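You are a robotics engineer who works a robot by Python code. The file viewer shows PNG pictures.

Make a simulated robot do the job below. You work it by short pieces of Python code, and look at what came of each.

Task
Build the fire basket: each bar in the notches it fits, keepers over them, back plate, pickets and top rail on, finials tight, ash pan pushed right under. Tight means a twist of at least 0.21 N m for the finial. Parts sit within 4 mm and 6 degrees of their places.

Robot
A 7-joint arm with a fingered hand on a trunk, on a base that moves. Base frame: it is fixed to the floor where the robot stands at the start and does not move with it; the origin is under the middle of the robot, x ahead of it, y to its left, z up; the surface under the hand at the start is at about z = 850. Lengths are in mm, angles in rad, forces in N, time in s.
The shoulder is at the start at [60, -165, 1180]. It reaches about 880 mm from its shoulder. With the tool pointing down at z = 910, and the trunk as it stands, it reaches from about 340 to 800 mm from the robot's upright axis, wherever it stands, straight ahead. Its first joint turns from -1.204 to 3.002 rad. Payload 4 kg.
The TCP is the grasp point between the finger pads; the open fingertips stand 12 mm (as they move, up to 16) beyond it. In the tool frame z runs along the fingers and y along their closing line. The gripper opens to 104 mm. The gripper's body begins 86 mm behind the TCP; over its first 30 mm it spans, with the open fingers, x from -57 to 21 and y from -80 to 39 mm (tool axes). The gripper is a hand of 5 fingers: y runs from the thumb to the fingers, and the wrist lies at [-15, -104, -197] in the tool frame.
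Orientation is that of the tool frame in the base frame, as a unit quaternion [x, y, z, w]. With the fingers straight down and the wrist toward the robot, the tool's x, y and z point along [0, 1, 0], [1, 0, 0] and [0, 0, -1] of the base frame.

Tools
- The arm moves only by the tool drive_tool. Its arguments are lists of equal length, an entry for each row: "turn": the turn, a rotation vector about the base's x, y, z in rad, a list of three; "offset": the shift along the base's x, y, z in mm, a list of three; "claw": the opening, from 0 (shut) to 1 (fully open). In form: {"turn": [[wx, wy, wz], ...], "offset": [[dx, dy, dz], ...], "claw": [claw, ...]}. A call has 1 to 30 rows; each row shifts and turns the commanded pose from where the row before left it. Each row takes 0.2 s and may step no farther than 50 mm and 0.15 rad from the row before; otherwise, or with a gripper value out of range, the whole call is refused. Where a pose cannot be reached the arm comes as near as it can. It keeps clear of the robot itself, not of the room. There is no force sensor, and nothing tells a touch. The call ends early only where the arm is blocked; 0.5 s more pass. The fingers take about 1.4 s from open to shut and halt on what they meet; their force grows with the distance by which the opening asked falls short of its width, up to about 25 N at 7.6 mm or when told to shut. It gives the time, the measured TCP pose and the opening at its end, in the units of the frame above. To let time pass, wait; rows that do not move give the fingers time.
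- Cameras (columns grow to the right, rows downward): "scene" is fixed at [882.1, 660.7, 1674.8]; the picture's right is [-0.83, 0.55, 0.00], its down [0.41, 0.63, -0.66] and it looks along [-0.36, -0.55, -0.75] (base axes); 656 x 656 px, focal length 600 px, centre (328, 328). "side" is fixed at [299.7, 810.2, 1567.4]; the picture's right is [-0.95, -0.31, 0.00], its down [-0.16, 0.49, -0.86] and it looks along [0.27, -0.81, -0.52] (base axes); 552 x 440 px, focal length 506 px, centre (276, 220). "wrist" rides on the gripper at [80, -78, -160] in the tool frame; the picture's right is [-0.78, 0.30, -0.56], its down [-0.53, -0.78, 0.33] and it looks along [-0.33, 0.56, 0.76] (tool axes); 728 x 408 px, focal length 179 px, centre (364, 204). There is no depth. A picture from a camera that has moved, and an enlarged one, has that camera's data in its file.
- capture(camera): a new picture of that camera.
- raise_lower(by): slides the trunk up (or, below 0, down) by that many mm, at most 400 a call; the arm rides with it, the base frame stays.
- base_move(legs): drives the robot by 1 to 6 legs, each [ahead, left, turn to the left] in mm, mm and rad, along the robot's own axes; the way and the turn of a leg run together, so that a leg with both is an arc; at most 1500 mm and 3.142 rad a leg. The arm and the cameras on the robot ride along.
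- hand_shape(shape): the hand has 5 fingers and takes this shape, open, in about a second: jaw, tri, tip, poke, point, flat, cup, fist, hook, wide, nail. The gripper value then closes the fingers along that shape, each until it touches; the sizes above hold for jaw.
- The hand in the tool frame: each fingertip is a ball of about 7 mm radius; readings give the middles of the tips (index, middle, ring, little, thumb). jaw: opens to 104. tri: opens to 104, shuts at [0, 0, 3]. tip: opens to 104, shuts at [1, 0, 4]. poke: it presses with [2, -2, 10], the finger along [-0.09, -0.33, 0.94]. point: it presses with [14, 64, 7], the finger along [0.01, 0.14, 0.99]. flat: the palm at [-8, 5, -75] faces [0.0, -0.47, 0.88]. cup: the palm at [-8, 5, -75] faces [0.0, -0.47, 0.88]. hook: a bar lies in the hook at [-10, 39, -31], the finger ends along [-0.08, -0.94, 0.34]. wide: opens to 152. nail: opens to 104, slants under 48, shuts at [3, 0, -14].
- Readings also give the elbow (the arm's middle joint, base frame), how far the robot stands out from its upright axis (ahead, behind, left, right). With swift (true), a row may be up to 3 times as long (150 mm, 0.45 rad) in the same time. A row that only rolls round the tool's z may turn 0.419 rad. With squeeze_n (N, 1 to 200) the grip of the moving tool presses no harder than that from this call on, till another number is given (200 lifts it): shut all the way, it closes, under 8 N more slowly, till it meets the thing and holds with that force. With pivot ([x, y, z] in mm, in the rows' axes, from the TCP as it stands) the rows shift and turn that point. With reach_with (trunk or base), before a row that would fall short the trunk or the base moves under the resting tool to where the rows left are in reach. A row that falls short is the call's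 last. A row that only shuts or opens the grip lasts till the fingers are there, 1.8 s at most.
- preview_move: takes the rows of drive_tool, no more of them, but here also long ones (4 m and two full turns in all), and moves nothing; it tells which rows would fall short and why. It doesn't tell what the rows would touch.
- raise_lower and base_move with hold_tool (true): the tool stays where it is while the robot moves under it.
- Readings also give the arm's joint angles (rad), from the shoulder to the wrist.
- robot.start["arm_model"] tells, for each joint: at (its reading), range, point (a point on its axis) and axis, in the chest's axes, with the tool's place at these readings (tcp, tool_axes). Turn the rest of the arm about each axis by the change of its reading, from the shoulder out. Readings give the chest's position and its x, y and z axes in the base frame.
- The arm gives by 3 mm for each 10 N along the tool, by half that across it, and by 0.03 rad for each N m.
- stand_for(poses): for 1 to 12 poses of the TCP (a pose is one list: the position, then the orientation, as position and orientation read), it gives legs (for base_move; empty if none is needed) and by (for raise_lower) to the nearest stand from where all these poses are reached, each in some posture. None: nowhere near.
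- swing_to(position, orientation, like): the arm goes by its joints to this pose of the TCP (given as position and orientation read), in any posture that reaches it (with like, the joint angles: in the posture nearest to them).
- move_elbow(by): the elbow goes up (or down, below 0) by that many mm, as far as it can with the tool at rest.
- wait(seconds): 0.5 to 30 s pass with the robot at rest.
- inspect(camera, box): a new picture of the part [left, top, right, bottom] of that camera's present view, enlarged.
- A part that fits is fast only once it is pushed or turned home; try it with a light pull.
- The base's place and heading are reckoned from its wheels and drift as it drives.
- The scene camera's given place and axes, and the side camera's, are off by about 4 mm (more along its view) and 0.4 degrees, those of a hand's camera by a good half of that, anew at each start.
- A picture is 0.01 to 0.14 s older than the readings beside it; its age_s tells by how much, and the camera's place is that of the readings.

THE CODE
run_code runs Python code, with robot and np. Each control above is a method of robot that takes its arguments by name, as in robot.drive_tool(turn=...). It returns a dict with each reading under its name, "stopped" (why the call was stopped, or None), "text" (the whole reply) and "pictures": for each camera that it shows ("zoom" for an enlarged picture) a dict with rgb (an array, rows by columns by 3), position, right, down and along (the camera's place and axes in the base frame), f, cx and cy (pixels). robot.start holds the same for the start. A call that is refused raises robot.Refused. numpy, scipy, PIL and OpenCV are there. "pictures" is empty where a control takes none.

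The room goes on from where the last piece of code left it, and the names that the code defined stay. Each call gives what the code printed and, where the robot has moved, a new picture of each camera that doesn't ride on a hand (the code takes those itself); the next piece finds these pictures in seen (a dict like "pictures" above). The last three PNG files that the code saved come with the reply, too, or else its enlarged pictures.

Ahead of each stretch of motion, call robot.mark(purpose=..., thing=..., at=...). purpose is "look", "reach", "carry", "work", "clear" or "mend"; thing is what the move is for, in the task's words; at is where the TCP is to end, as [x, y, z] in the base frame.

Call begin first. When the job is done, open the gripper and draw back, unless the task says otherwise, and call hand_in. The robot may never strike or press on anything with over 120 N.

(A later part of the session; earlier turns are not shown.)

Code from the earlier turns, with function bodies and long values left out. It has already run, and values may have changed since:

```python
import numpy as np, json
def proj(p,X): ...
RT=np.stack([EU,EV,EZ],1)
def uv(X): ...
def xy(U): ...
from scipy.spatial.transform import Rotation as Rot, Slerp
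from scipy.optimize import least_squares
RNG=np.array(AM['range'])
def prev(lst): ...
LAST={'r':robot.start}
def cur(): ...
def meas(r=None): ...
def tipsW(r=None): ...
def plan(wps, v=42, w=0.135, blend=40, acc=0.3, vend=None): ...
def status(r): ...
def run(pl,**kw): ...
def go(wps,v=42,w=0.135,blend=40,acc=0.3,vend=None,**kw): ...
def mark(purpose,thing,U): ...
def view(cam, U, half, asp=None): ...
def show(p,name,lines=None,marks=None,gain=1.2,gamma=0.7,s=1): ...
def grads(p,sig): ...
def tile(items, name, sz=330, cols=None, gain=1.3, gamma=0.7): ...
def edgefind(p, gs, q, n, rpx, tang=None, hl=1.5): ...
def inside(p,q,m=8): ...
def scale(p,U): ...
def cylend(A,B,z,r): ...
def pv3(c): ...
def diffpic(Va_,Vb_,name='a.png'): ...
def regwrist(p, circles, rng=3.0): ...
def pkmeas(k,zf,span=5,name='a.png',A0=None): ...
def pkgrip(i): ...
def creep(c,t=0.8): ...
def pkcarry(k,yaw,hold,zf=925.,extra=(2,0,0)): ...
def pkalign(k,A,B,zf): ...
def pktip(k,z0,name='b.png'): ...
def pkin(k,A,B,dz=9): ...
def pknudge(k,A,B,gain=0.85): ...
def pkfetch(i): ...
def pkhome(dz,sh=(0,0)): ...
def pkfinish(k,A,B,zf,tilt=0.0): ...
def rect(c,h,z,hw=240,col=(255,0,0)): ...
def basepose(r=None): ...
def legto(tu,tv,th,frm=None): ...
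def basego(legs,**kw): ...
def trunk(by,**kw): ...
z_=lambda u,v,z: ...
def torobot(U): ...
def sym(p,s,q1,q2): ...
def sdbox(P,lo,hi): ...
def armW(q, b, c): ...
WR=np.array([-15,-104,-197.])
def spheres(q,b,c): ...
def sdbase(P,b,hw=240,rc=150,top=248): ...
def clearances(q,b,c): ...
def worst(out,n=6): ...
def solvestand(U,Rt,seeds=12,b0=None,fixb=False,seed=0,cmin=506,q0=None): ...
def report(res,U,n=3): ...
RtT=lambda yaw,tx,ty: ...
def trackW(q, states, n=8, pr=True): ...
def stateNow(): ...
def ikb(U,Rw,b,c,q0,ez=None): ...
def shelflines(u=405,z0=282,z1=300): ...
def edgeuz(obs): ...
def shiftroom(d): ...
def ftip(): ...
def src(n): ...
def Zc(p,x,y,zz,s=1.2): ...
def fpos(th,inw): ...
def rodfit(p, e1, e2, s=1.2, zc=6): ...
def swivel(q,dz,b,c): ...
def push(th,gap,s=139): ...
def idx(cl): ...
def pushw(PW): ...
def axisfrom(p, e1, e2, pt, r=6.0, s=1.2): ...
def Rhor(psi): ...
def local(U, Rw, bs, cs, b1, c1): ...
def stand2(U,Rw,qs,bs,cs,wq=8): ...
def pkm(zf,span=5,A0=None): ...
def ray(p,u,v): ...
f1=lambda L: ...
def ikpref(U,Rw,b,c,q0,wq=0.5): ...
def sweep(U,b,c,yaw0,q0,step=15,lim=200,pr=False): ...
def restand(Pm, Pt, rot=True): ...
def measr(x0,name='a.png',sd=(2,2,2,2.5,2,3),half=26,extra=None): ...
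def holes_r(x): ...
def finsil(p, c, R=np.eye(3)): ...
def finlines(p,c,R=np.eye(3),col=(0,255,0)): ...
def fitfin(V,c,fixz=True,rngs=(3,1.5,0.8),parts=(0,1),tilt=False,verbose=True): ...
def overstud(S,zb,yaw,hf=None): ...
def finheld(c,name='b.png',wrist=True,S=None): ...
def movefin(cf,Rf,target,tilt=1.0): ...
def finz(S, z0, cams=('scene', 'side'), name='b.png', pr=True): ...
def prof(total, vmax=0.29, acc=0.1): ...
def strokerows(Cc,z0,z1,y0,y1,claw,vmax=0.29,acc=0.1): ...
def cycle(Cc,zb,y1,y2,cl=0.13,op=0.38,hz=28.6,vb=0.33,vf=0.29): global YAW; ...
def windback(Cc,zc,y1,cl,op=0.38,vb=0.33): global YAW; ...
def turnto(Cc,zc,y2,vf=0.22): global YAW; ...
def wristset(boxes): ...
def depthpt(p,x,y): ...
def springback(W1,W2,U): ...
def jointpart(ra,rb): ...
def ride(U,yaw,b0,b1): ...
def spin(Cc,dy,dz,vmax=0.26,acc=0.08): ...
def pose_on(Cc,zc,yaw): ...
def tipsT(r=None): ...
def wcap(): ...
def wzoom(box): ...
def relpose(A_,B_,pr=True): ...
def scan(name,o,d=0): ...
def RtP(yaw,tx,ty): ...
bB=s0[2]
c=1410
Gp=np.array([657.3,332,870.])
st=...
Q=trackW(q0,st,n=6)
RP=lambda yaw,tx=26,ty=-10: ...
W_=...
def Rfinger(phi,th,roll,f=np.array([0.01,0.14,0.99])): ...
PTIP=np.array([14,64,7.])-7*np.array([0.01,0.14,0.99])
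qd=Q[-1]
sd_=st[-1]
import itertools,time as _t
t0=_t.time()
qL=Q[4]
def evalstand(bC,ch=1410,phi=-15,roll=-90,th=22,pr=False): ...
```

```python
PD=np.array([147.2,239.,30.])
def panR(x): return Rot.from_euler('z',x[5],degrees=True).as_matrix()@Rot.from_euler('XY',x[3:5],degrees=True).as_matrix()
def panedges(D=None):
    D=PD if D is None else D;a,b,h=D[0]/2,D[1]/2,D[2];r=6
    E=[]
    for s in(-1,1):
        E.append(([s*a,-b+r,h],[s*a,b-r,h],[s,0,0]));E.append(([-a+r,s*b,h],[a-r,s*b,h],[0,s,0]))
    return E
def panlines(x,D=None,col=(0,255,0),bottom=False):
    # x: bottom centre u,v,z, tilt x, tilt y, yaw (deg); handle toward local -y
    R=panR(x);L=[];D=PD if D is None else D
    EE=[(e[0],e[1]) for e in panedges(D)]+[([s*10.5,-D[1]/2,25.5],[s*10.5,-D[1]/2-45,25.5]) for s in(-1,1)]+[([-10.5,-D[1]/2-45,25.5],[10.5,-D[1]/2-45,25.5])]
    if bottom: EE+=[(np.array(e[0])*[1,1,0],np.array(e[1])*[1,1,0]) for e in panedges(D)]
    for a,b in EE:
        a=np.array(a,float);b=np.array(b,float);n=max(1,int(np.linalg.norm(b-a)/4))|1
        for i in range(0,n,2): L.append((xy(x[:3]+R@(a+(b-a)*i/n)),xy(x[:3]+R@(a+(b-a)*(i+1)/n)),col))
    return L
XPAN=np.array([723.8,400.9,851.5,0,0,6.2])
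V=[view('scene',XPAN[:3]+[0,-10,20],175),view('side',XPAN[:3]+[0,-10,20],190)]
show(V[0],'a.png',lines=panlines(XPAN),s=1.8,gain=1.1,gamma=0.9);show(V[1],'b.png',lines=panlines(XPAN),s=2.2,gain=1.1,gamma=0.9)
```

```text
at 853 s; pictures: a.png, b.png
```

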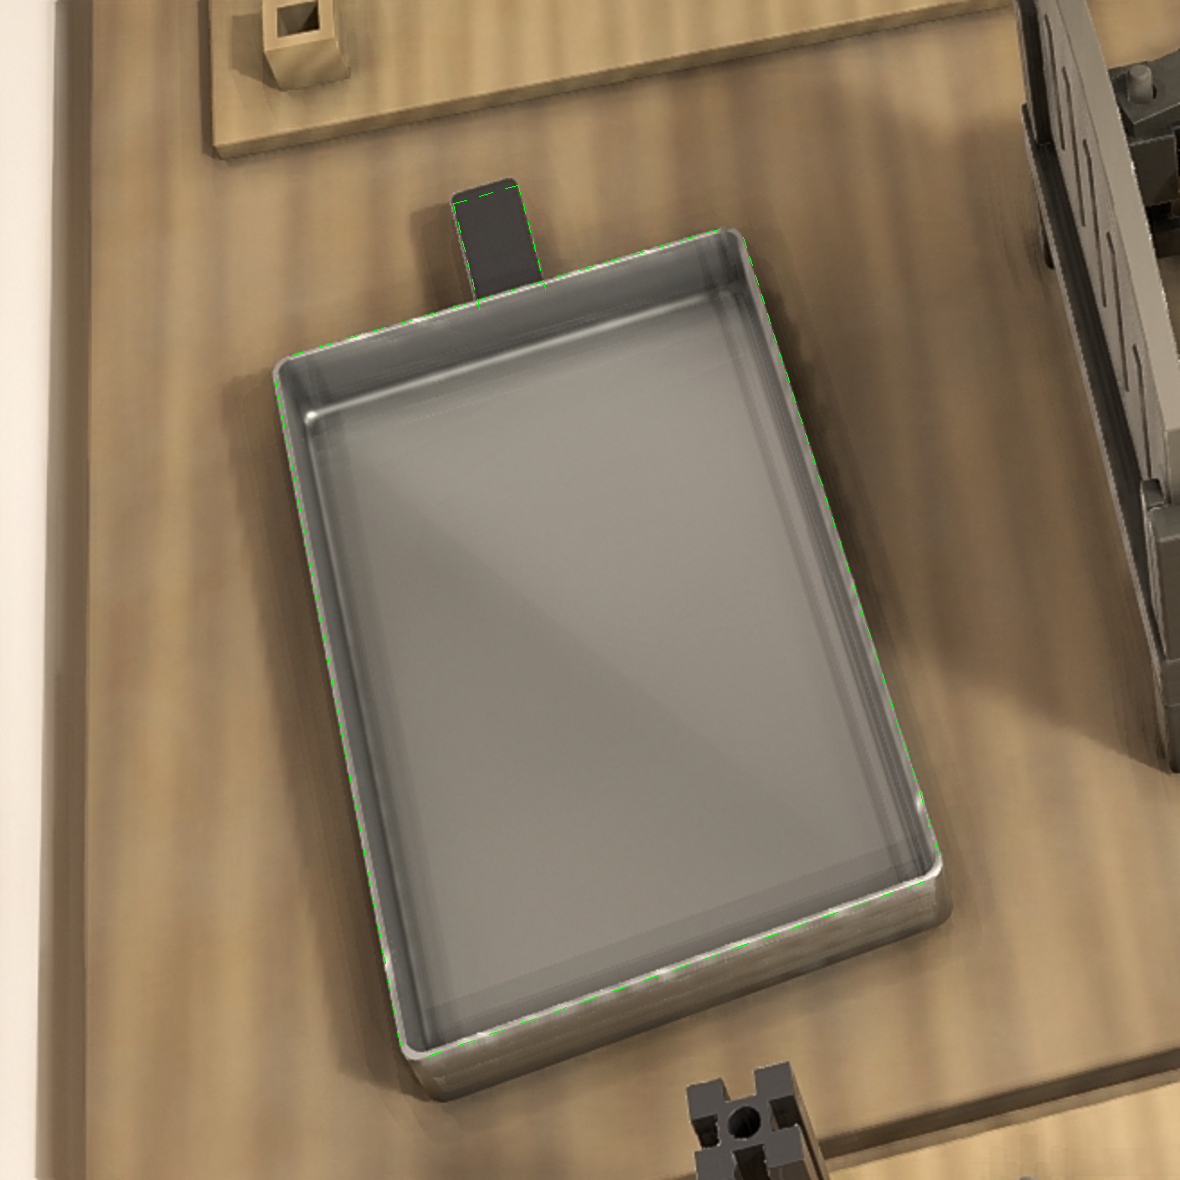

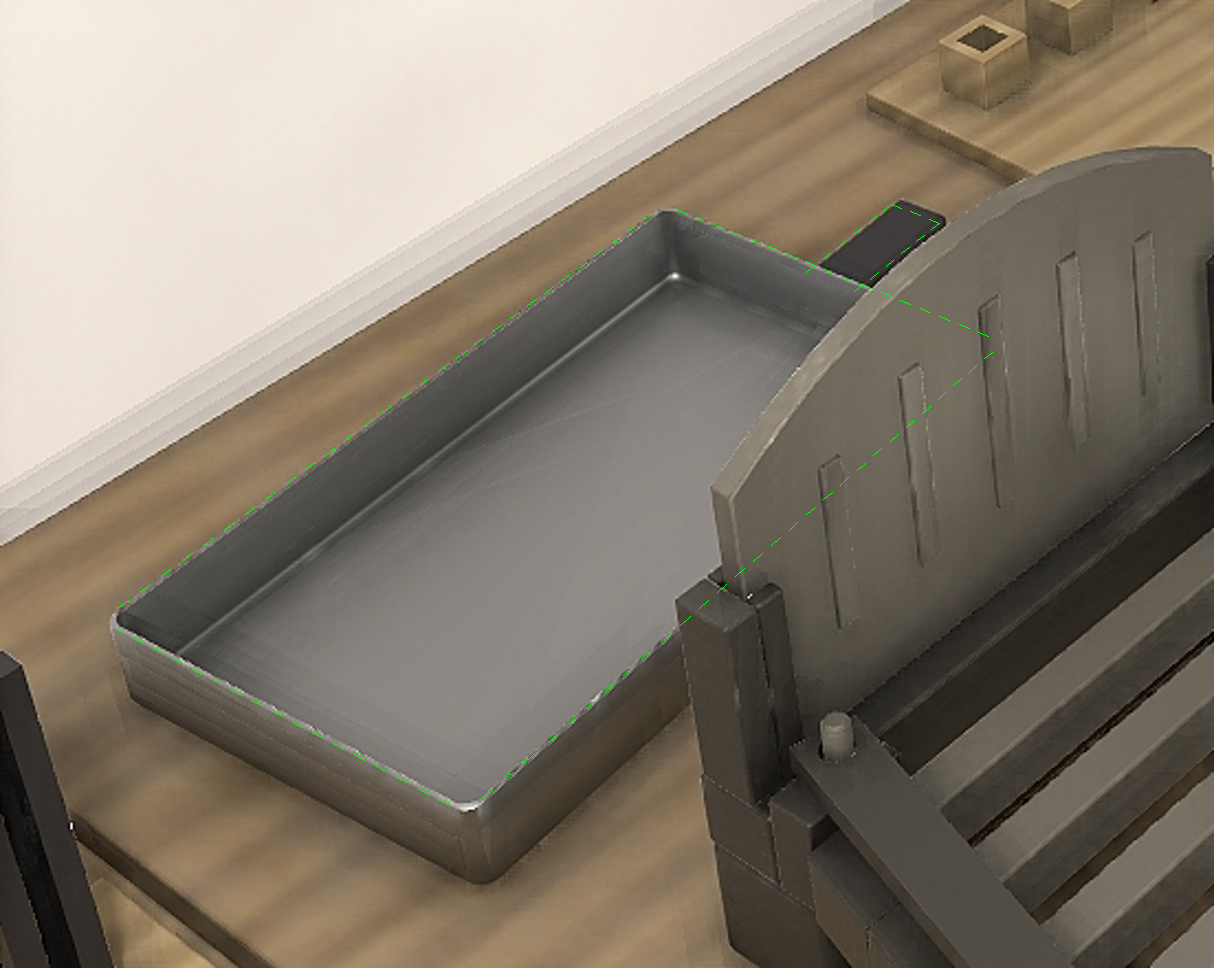

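```python
GL=np.array([-72.6,-119.5+58,18.5])
Gp=XPAN[:3]+panR(XPAN)@GL;print(Gp)
mark('clear','right finial',np.array([262,224,1056.]))
U,R=cur()
mark('reach','ash pan',Gp)
W_=[(np.array([259,221,1056.]),RP(190,0,0),0.45,14),(np.array([430,280,1092.]),RP(187,12,-4),0.3,70),(np.array([680,332,1088.]),RP(186.2),0.16,70),(Gp+[4,0,32],RP(186.2),0.15)]
pl=plan(W_,v=42,w=0.135,acc=0.25,vend=0.3)
print(np.array([p[0] for p in pl]).round(0).tolist())
```

```text
[658.27 331.92 870.  ]
[[255.0, 217.0, 1027.0], [257.0, 219.0, 1042.0], [273.0, 226.0, 1059.0], [306.0, 237.0, 1066.0], [344.0, 250.0, 1074.0], [383.0, 263.0, 1082.0], [422.0, 275.0, 1087.0], [461.0, 286.0, 1090.0], [501.0, 295.0, 1091.0], [542.0, 303.0, 1090.0], [582.0, 312.0, 1090.0], [619.0, 319.0, 1089.0], [652.0, 326.0, 1079.0], [670.0, 331.0, 1054.0], [674.0, 332.0, 1026.0], [672.0, 332.0, 1000.0], [669.0, 332.0, 977.0], [668.0, 332.0, 957.0], [666.0, 332.0, 941.0], [665.0, 332.0, 927.0], [664.0, 332.0, 916.0], [663.0, 332.0, 908.0], [662.0, 332.0, 904.0], [662.0, 332.0, 902.0]]
at 853 s; pictures: none, as the robot has not moved
```

```python
W_[0]=(np.array([262,222,1058.]),RP(190,0,0),0.45,12)
pl=plan(W_,v=42,w=0.135,acc=0.25,vend=0.3)
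rr=prev([p[:2] for p in pl])
if 'every row is in reach' in rr['text']:
    r=run(pl)
    r=robot.wait(seconds=0.5);LAST['r']=r;status(r);print(tipsW())
    U,R=meas()
    V=[view('scene',Gp+[0,0,40],90),view('wrist',Gp+[0,0,15],70)]
    show(V[0],'a.png',lines=panlines(XPAN),s=1.5,gain=1.1,gamma=0.8);show(V[1],'b.png',lines=panlines(XPAN),s=1.8,gain=1.1,gamma=0.8)
    pw=wcap();show(pw,'c.png',lines=panlines(XPAN),s=2,gain=1.1,gamma=0.8)
```

```text
every row is in reach
fingertips at the last pose, as now bent (base frame): [[707.0, 76.0, 882.0], [711.0, 92.0, 885.0], [720.0, 94.0, 957.0], [721.0, 105.0, 965.0], [762.0, 66.0, 912.0]]
t 858.7 meas [661.88 332.92 899.6 ] meas-cmd [-0.38  1.   -2.4 ] rot(mrad) [ 1.  1. -3.] gap 15.2 q [ 1.02  1.13 -1.68  1.2   1.89 -0.92 -2.42] stopped: None
t 859.2 meas [661.88 332.92 899.7 ] meas-cmd [-0.38  1.   -2.3 ] rot(mrad) [ 1.  1. -3.] gap 15.2 q [ 1.02  1.13 -1.68  1.2   1.89 -0.92 -2.42] stopped: None
[[652.13 325.43 888.41]
 [648.4  342.14 891.58]
 [643.14 345.79 955.56]
 [639.44 356.02 964.73]
 [677.35 334.26 904.16]]
at 859 s; pictures: scene, side, a.png, b.png, c.png
```

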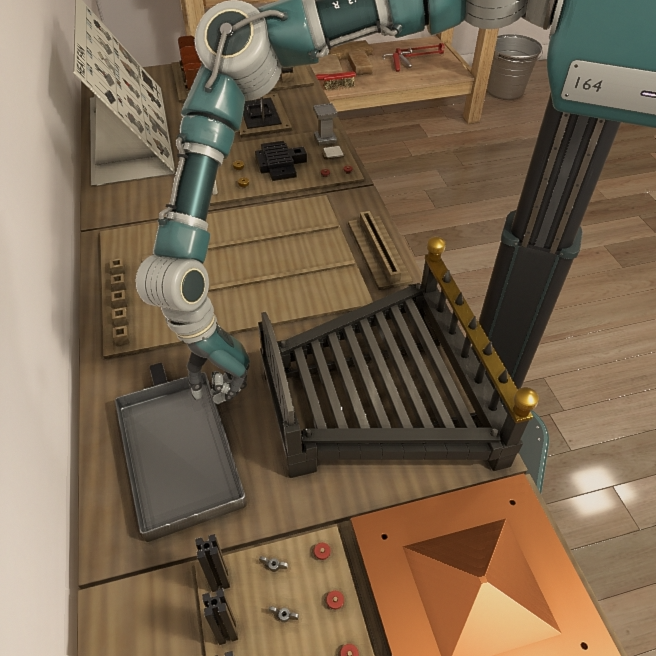

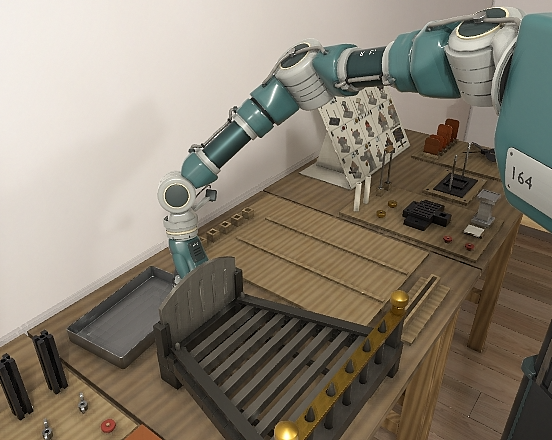

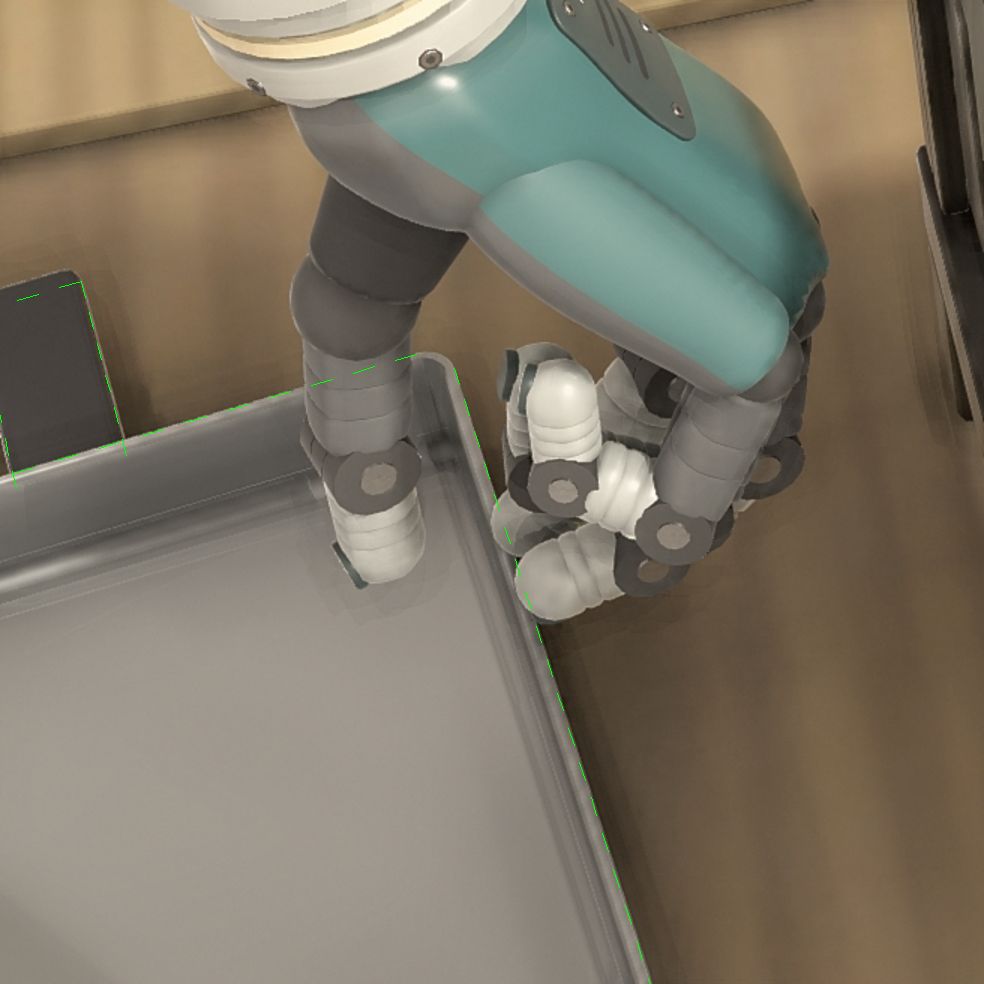

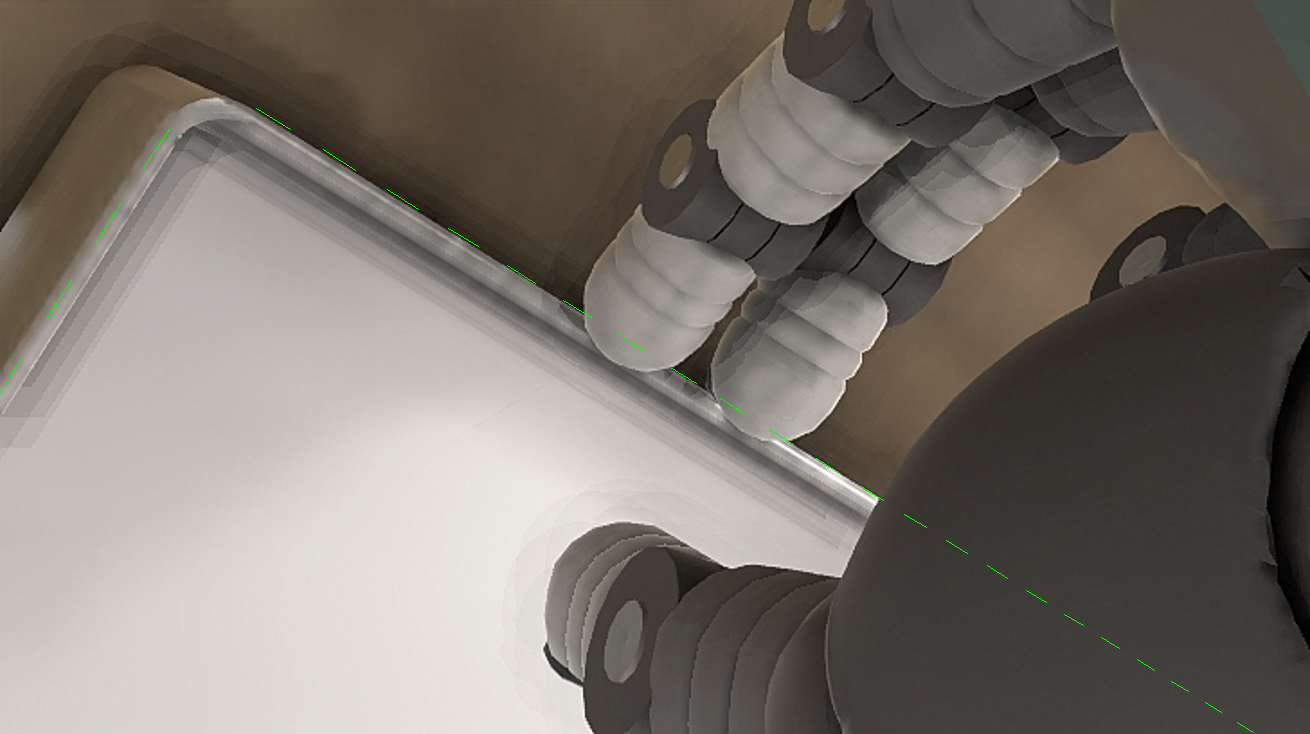

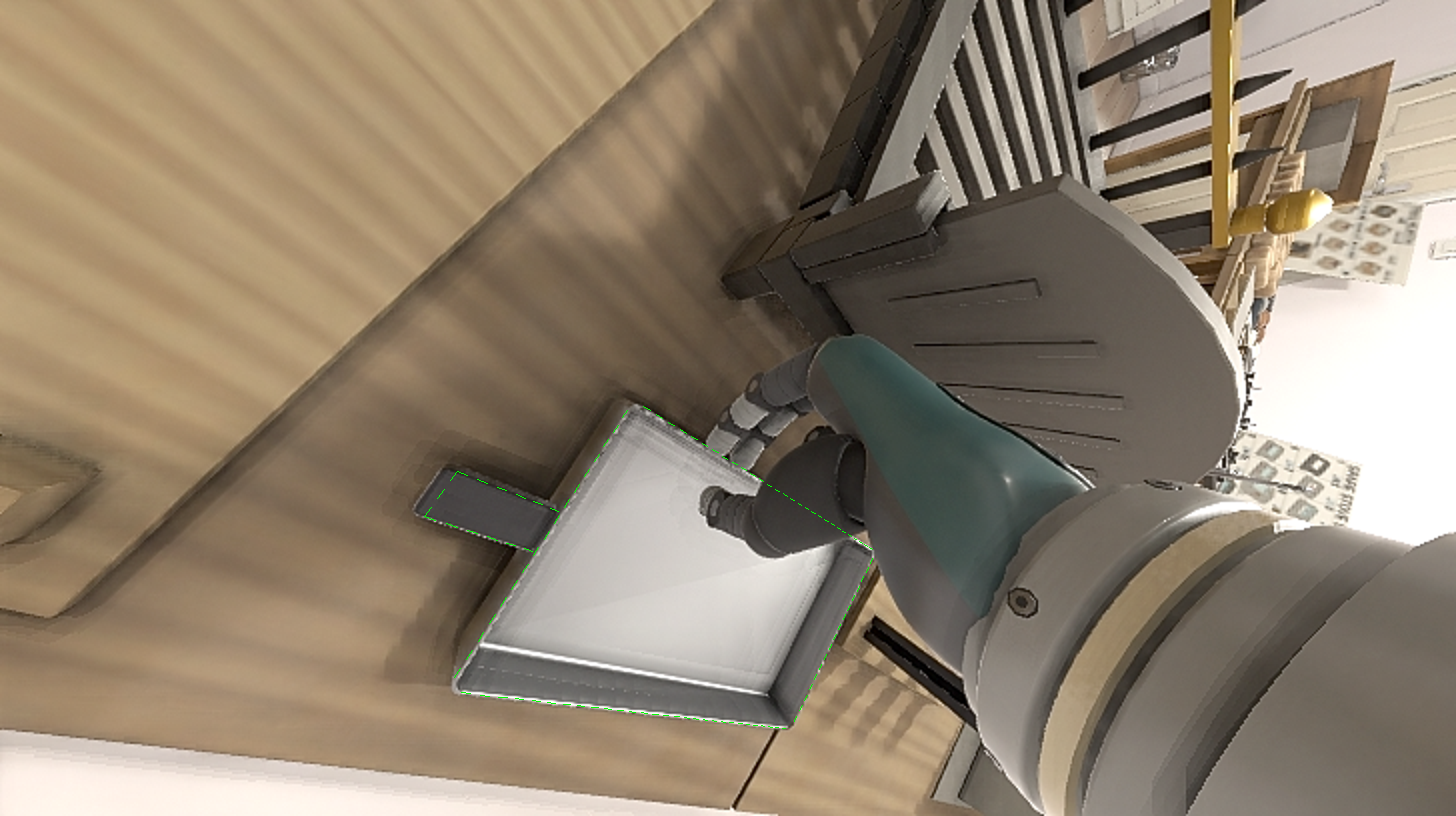

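```python
U,R=cur();TX=30
Ua=np.array([658.3,331.4,897.]);Ub=np.array([658.2,331.4,875.5])
go([(Ua,RP(186.2,28),0.15,3),(Ub,RP(186.2,TX),0.14)],v=12)
print(tipsW()[[0,1,4]])
V=[view('scene',Gp+[0,0,20],60),view('wrist',Gp+[0,0,10],50)]
tile([(p,Gp+[0,0,12],48,panlines(XPAN)) for p in V],'a.png',sz=600,cols=2,gain=1.1,gamma=0.8)
```

```text
t 860.9 meas [659.69 333.08 872.4 ] meas-cmd [ 1.49  1.68 -3.1 ] rot(mrad) [ 4.  3. -1.] gap 15.1 q [ 1.    1.1  -1.74  1.21  1.84 -0.78 -2.37] stopped: None
[[650.64 325.81 860.41]
 [648.19 342.51 863.2 ]
 [674.85 334.21 877.89]]
at 861 s; pictures: scene, side, a.png
```

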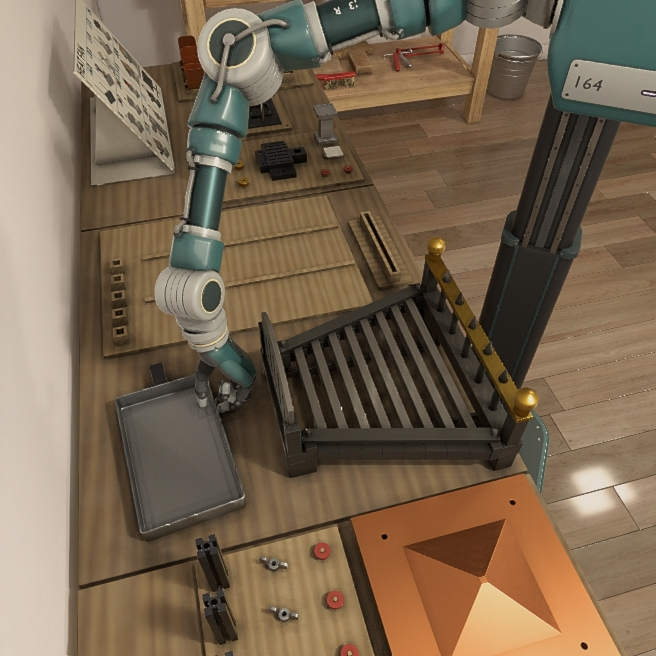

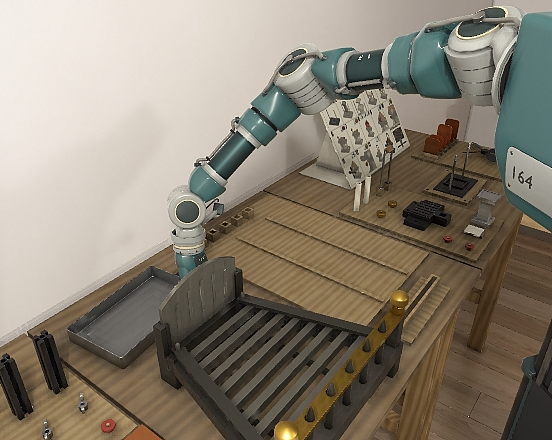

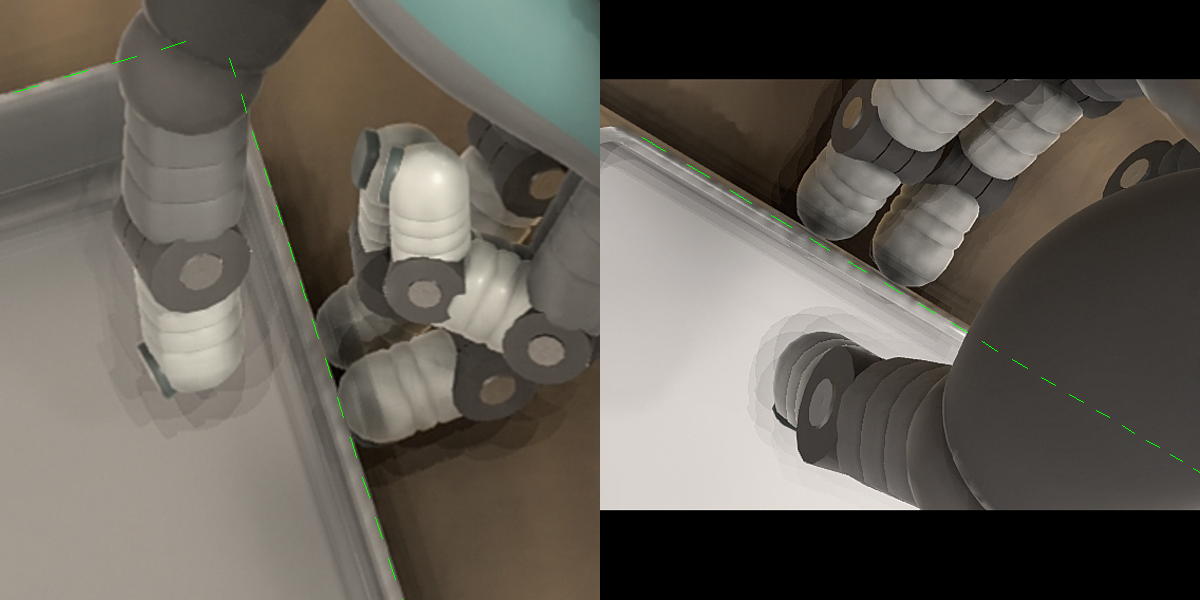

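```python
U,R=cur()
r=run([(U+[-2,0,-0.8],R,0.07),(U+[-3.8,0,-2.3],R,0.0),(U+[-3.8,0,-2.3],R,0.0)])
r=robot.wait(seconds=0.6);LAST['r']=r;status(r)
print(tipsW()[[0,1,4]],tipsT())
def fitpan(V,x0,free=(0,1,2,3,4,5),rngs=(4,2,1),pr=True,D=None):
    D=PD if D is None else D
    x=np.array(x0,float);free=list(free);G=[grads(p,1.0) for p in V];Pl=[]
    for a,b,n in panedges(D):
        a=np.array(a,float);b=np.array(b,float);k=int(np.linalg.norm(b-a)/6)
        Pl+=[(a+(b-a)*(i+.5)/k,(b-a)/np.linalg.norm(b-a),np.array(n,float)) for i in range(k)]
    for rm in rngs:
        M=[];R=panR(x)
        for p,gs in zip(V,G):
            cam=uv(p['position'])
            for Pk,t,n in Pl:
                X=x[:3]+R@Pk
                if (xy(X)-p['position'])@p['along']<20: continue
                q=proj(p,xy(X))
                if not inside(p,q): continue
                if (cam-X)@(R@n)>0: Pk=Pk-n*2.0   # seen from outside: the inner edge of the rim is the outline
                X=x[:3]+R@Pk;q=proj(p,xy(X));tq=proj(p,xy(X+R@t))-q;tq/=np.linalg.norm(tq);nn=np.array([-tq[1],tq[0]]);s=scale(p,X)
                e=edgefind(p,gs,q,nn,rm*s+.5,hl=3)
                if e: M.append((p,Pk,e[0],nn,s,min(1,e[1]/0.06)))
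        def f(y):
            z=x.copy();z[free]=y;R=panR(z)
            return np.r_[[(proj(p,xy(z[:3]+R@Pk))-q)@nn/s*w/0.4 for p,Pk,q,nn,s,w in M],(y-np.array(x0)[free])*0.1]
        s_=least_squares(f,x[free],loss='cauchy');x[free]=s_.x
    if pr: print('pan',x.round(2),'n',len(M),'med %.2f'%np.median(np.abs(s_.fun[:len(M)])))
    return x
def panviews(x,cams=('scene','side','wrist')):
    return [wcap() if c=='wrist' else view(c,x[:3]+[0,0,20],175) for c in cams]
V=panviews(XPAN);xp=fitpan(V,XPAN)
V2=[view('scene',Gp+[0,0,20],60),view('wrist',Gp+[0,0,10],50)]
tile([(p,Gp+[0,0,12],48,panlines(xp)) for p in V2]+[(p,xp[:3]+[0,0,20],165,panlines(xp)) for p in V[:2]],'a.png',sz=600,cols=2,gain=1.1,gamma=0.8)
```

```text
t 862.0 meas [654.79 333.08 871.6 ] meas-cmd [ 0.39  1.68 -1.6 ] rot(mrad) [ 2.  7. -2.] gap 9.7 q [ 0.99  1.1  -1.74  1.22  1.84 -0.78 -2.37] stopped: None
t 862.6 meas [653.87 334.13 871.9 ] meas-cmd [-0.53  2.73 -1.3 ] rot(mrad) [-1. 12.  5.] gap 7.3 q [ 0.99  1.1  -1.74  1.21  1.84 -0.79 -2.37] stopped: None
[[649.24 325.94 863.92]
 [645.54 344.92 867.48]
 [660.12 332.49 874.69]] [[8.9, 8.0, 3.0], [-10.7, 9.3, 2.1], [1.8, -6.8, 0.2]]
pan [723.88 398.46 850.22  -0.6   -1.83   5.92] n 256 med 0.60
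at 863 s; pictures: scene, side, a.png
```

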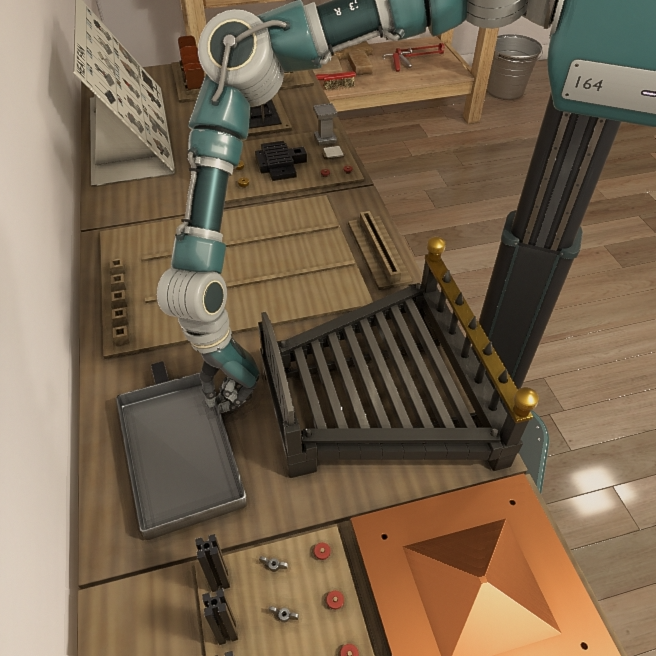

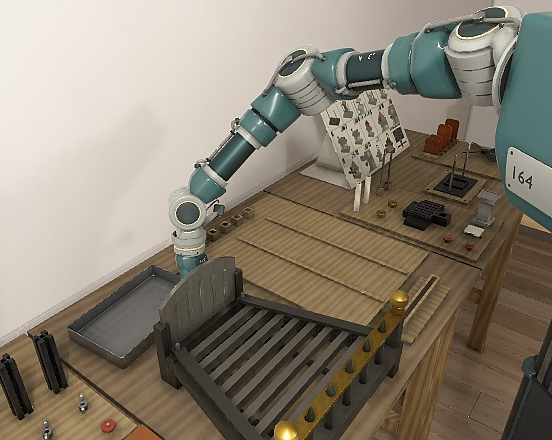

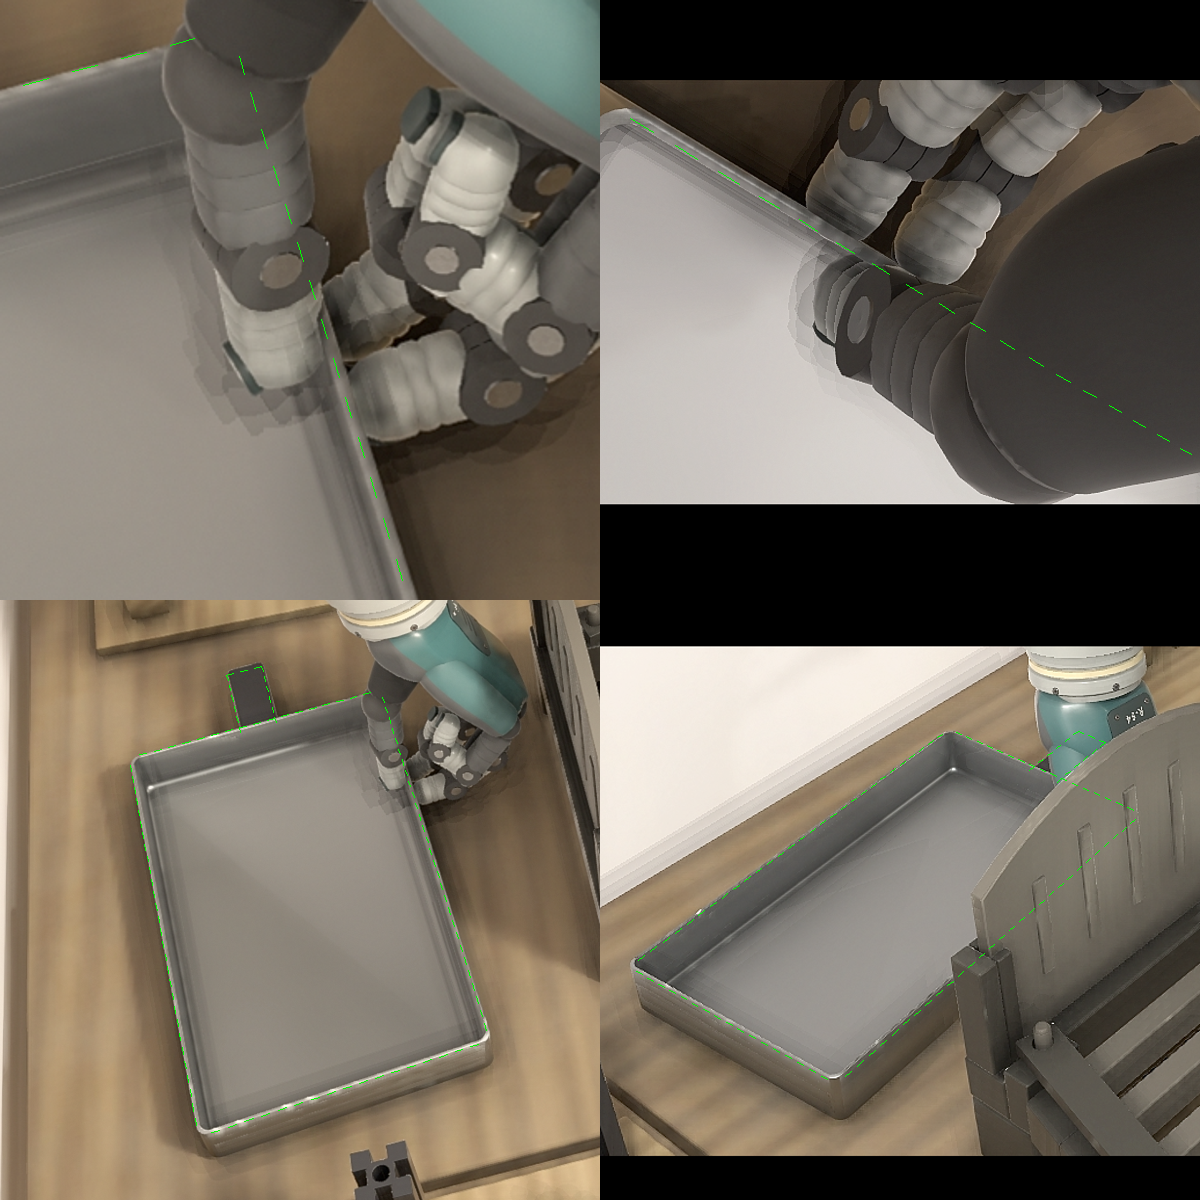

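```python
U,R=cur()
mark('carry','ash pan',np.array([186,452,872.]))
go([(U+[2,0,15],R,None)],v=7)
r=robot.wait(seconds=0.6);LAST['r']=r;status(r)
print(tipsW()[[0,1,4]],tipsT())
V=panviews(XPAN);xp=fitpan(V,XPAN+[-2,0,12,0,0,0],rngs=(8,5,3,1.5))
V2=[view('scene',Gp+[0,0,30],60),view('wrist',Gp+[0,0,22],50)]
tile([(p,Gp+[0,0,26],48,panlines(xp)) for p in V2]+[(p,xp[:3]+[0,0,20],165,panlines(xp)) for p in V[:2]],'a.png',sz=600,cols=2,gain=1.1,gamma=0.8)
show(V[2],'c.png',lines=panlines(xp),s=2,gain=1.1,gamma=0.8)
```

```text
t 864.2 meas [656.32 332.69 886.2 ] meas-cmd [-0.08  1.29 -2.  ] rot(mrad) [-2.  2.  2.] gap 7.3 q [ 1.02  1.13 -1.74  1.26  1.81 -0.8  -2.33] stopped: None
t 864.8 meas [656.32 332.69 886.2 ] meas-cmd [-0.08  1.29 -2.  ] rot(mrad) [-2.  2.  2.] gap 7.3 q [ 1.02  1.13 -1.74  1.26  1.81 -0.8  -2.33] stopped: None
[[651.96 325.17 877.99]
 [649.6  341.91 880.64]
 [663.01 333.41 889.19]] [[8.3, 7.9, 3.4], [-8.8, 8.5, 3.4], [-0.5, -7.3, 0.8]]
pan [726.92 396.54 861.52  -4.38  -3.02   4.67] n 282 med 0.71
at 865 s; pictures: scene, side, a.png, c.png
```

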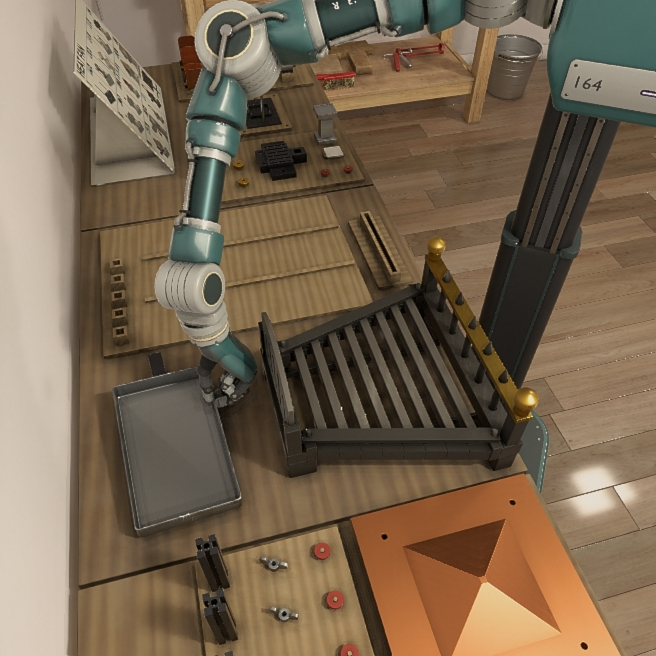

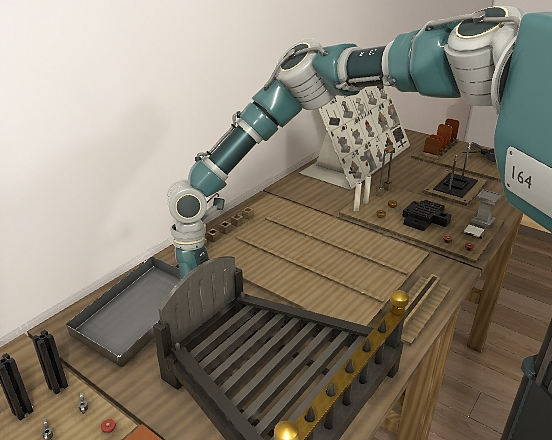

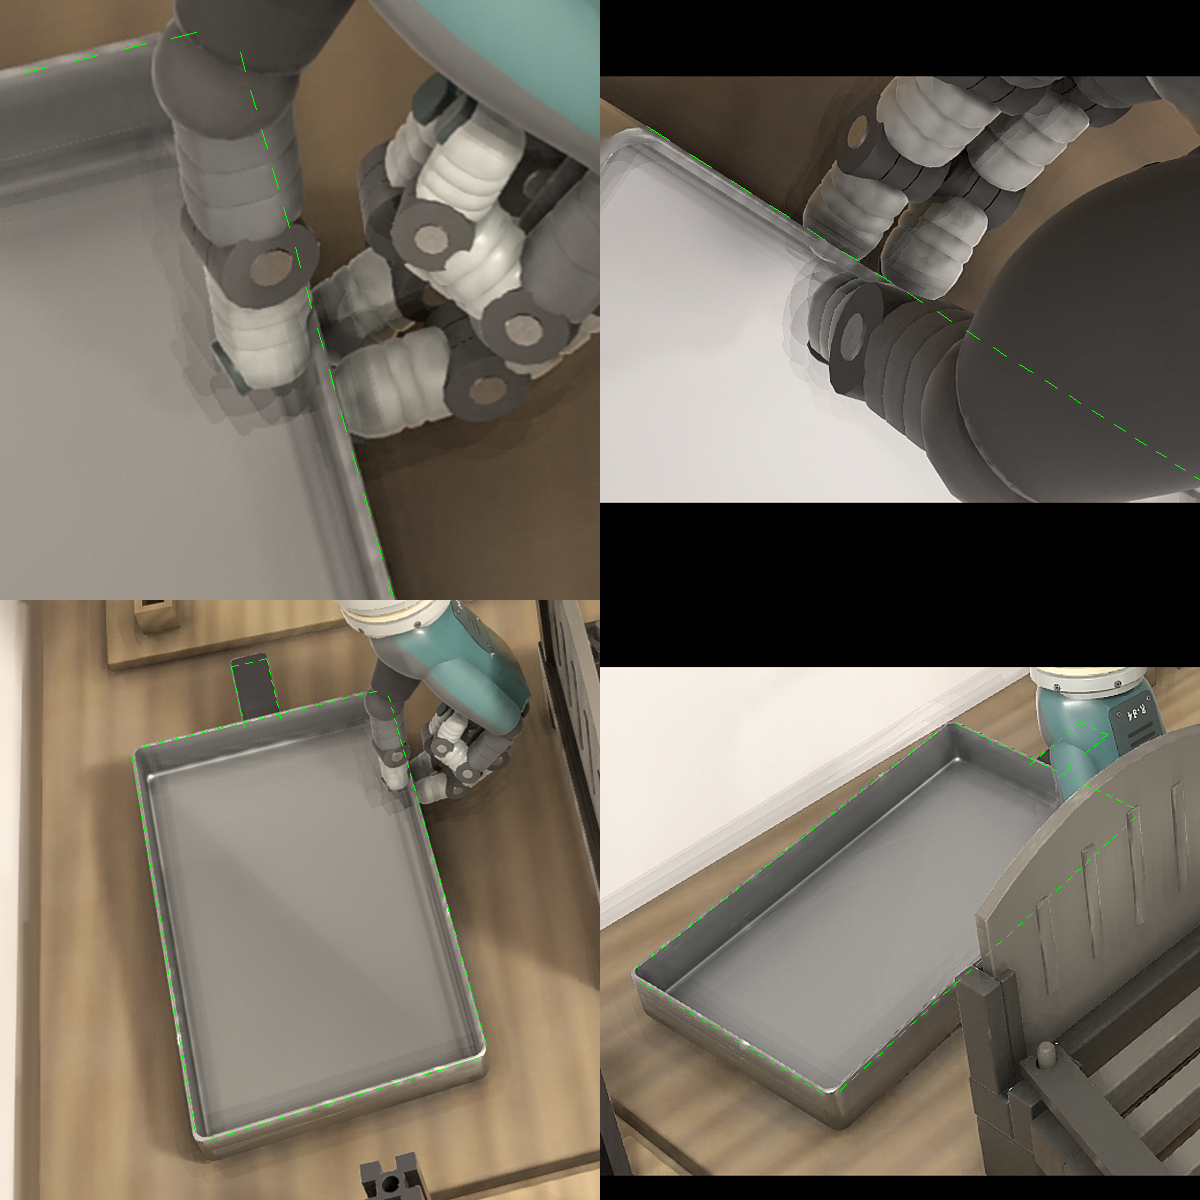

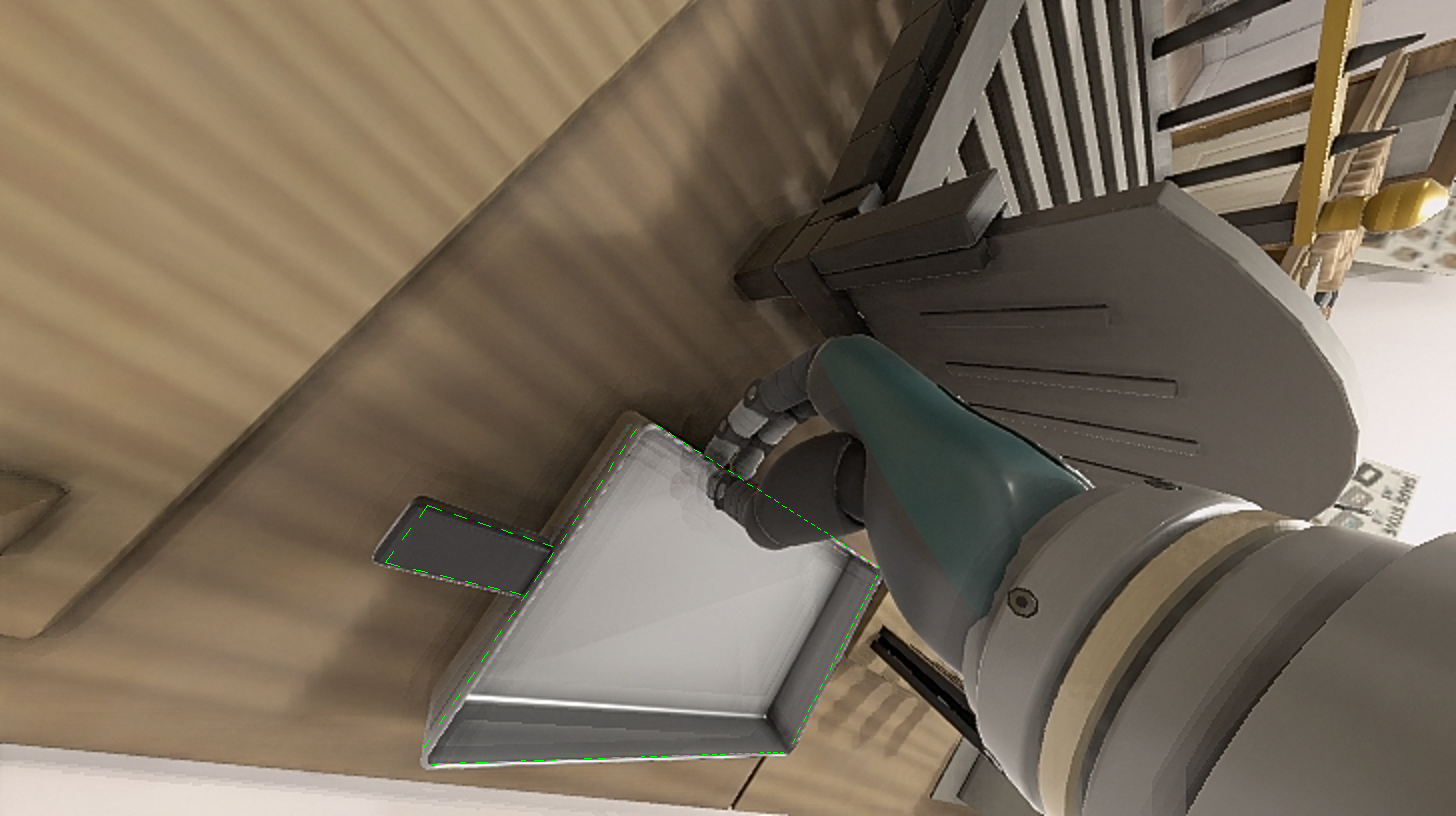

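```python
U,R=cur();TX,TY=28,-18
go([(U+[0,0,6],RP(186.2,TX,TY),None)],v=7,w=0.05)
r=robot.wait(seconds=0.6);LAST['r']=r;status(r)
print(tipsW()[[0,1,4]],tipsT())
V=panviews(XPAN);xp=fitpan(V,xp+[0,0,7,3,2,0],rngs=(8,5,3,1.5))
def pancorn(x,z=0): return np.array([x[:3]+panR(x)@[a*PD[0]/2,b*PD[1]/2,z] for a,b in((-1,-1),(1,-1),(1,1),(-1,1))])
print(pancorn(xp).round(1))
V2=[view('scene',Gp+[0,0,30],60),view('wrist',Gp+[0,0,22],50)]
tile([(p,Gp+[0,0,32],48,panlines(xp)) for p in V2]+[(p,xp[:3]+[0,0,20],165,panlines(xp)) for p in V[:2]],'a.png',sz=600,cols=2,gain=1.1,gamma=0.8)
```

```text
t 866.7 meas [656.83 331.6  891.4 ] meas-cmd [ 0.43  0.2  -2.8 ] rot(mrad) [ 4.  1. -5.] gap 6.8 q [ 0.94  1.18 -1.64  1.25  2.   -0.76 -2.56] stopped: None
t 867.3 meas [656.79 331.69 891.5 ] meas-cmd [ 0.39  0.29 -2.7 ] rot(mrad) [ 4.  0. -2.] gap 6.8 q [ 0.94  1.18 -1.64  1.25  2.   -0.76 -2.56] stopped: None
[[652.25 325.16 884.82]
 [649.77 340.66 888.68]
 [663.05 332.9  893.68]] [[7.8, 6.7, 1.5], [-8.3, 8.0, 2.2], [-1.2, -6.5, 1.3]]
pan [731.81 391.43 862.17  -6.47  -1.59   1.39] n 286 med 0.66
[[661.1 270.7 873.6]
 [808.2 274.7 877.7]
 [802.5 512.1 850.7]
 [655.4 508.1 846.7]]
at 867 s; pictures: scene, side, a.png
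```

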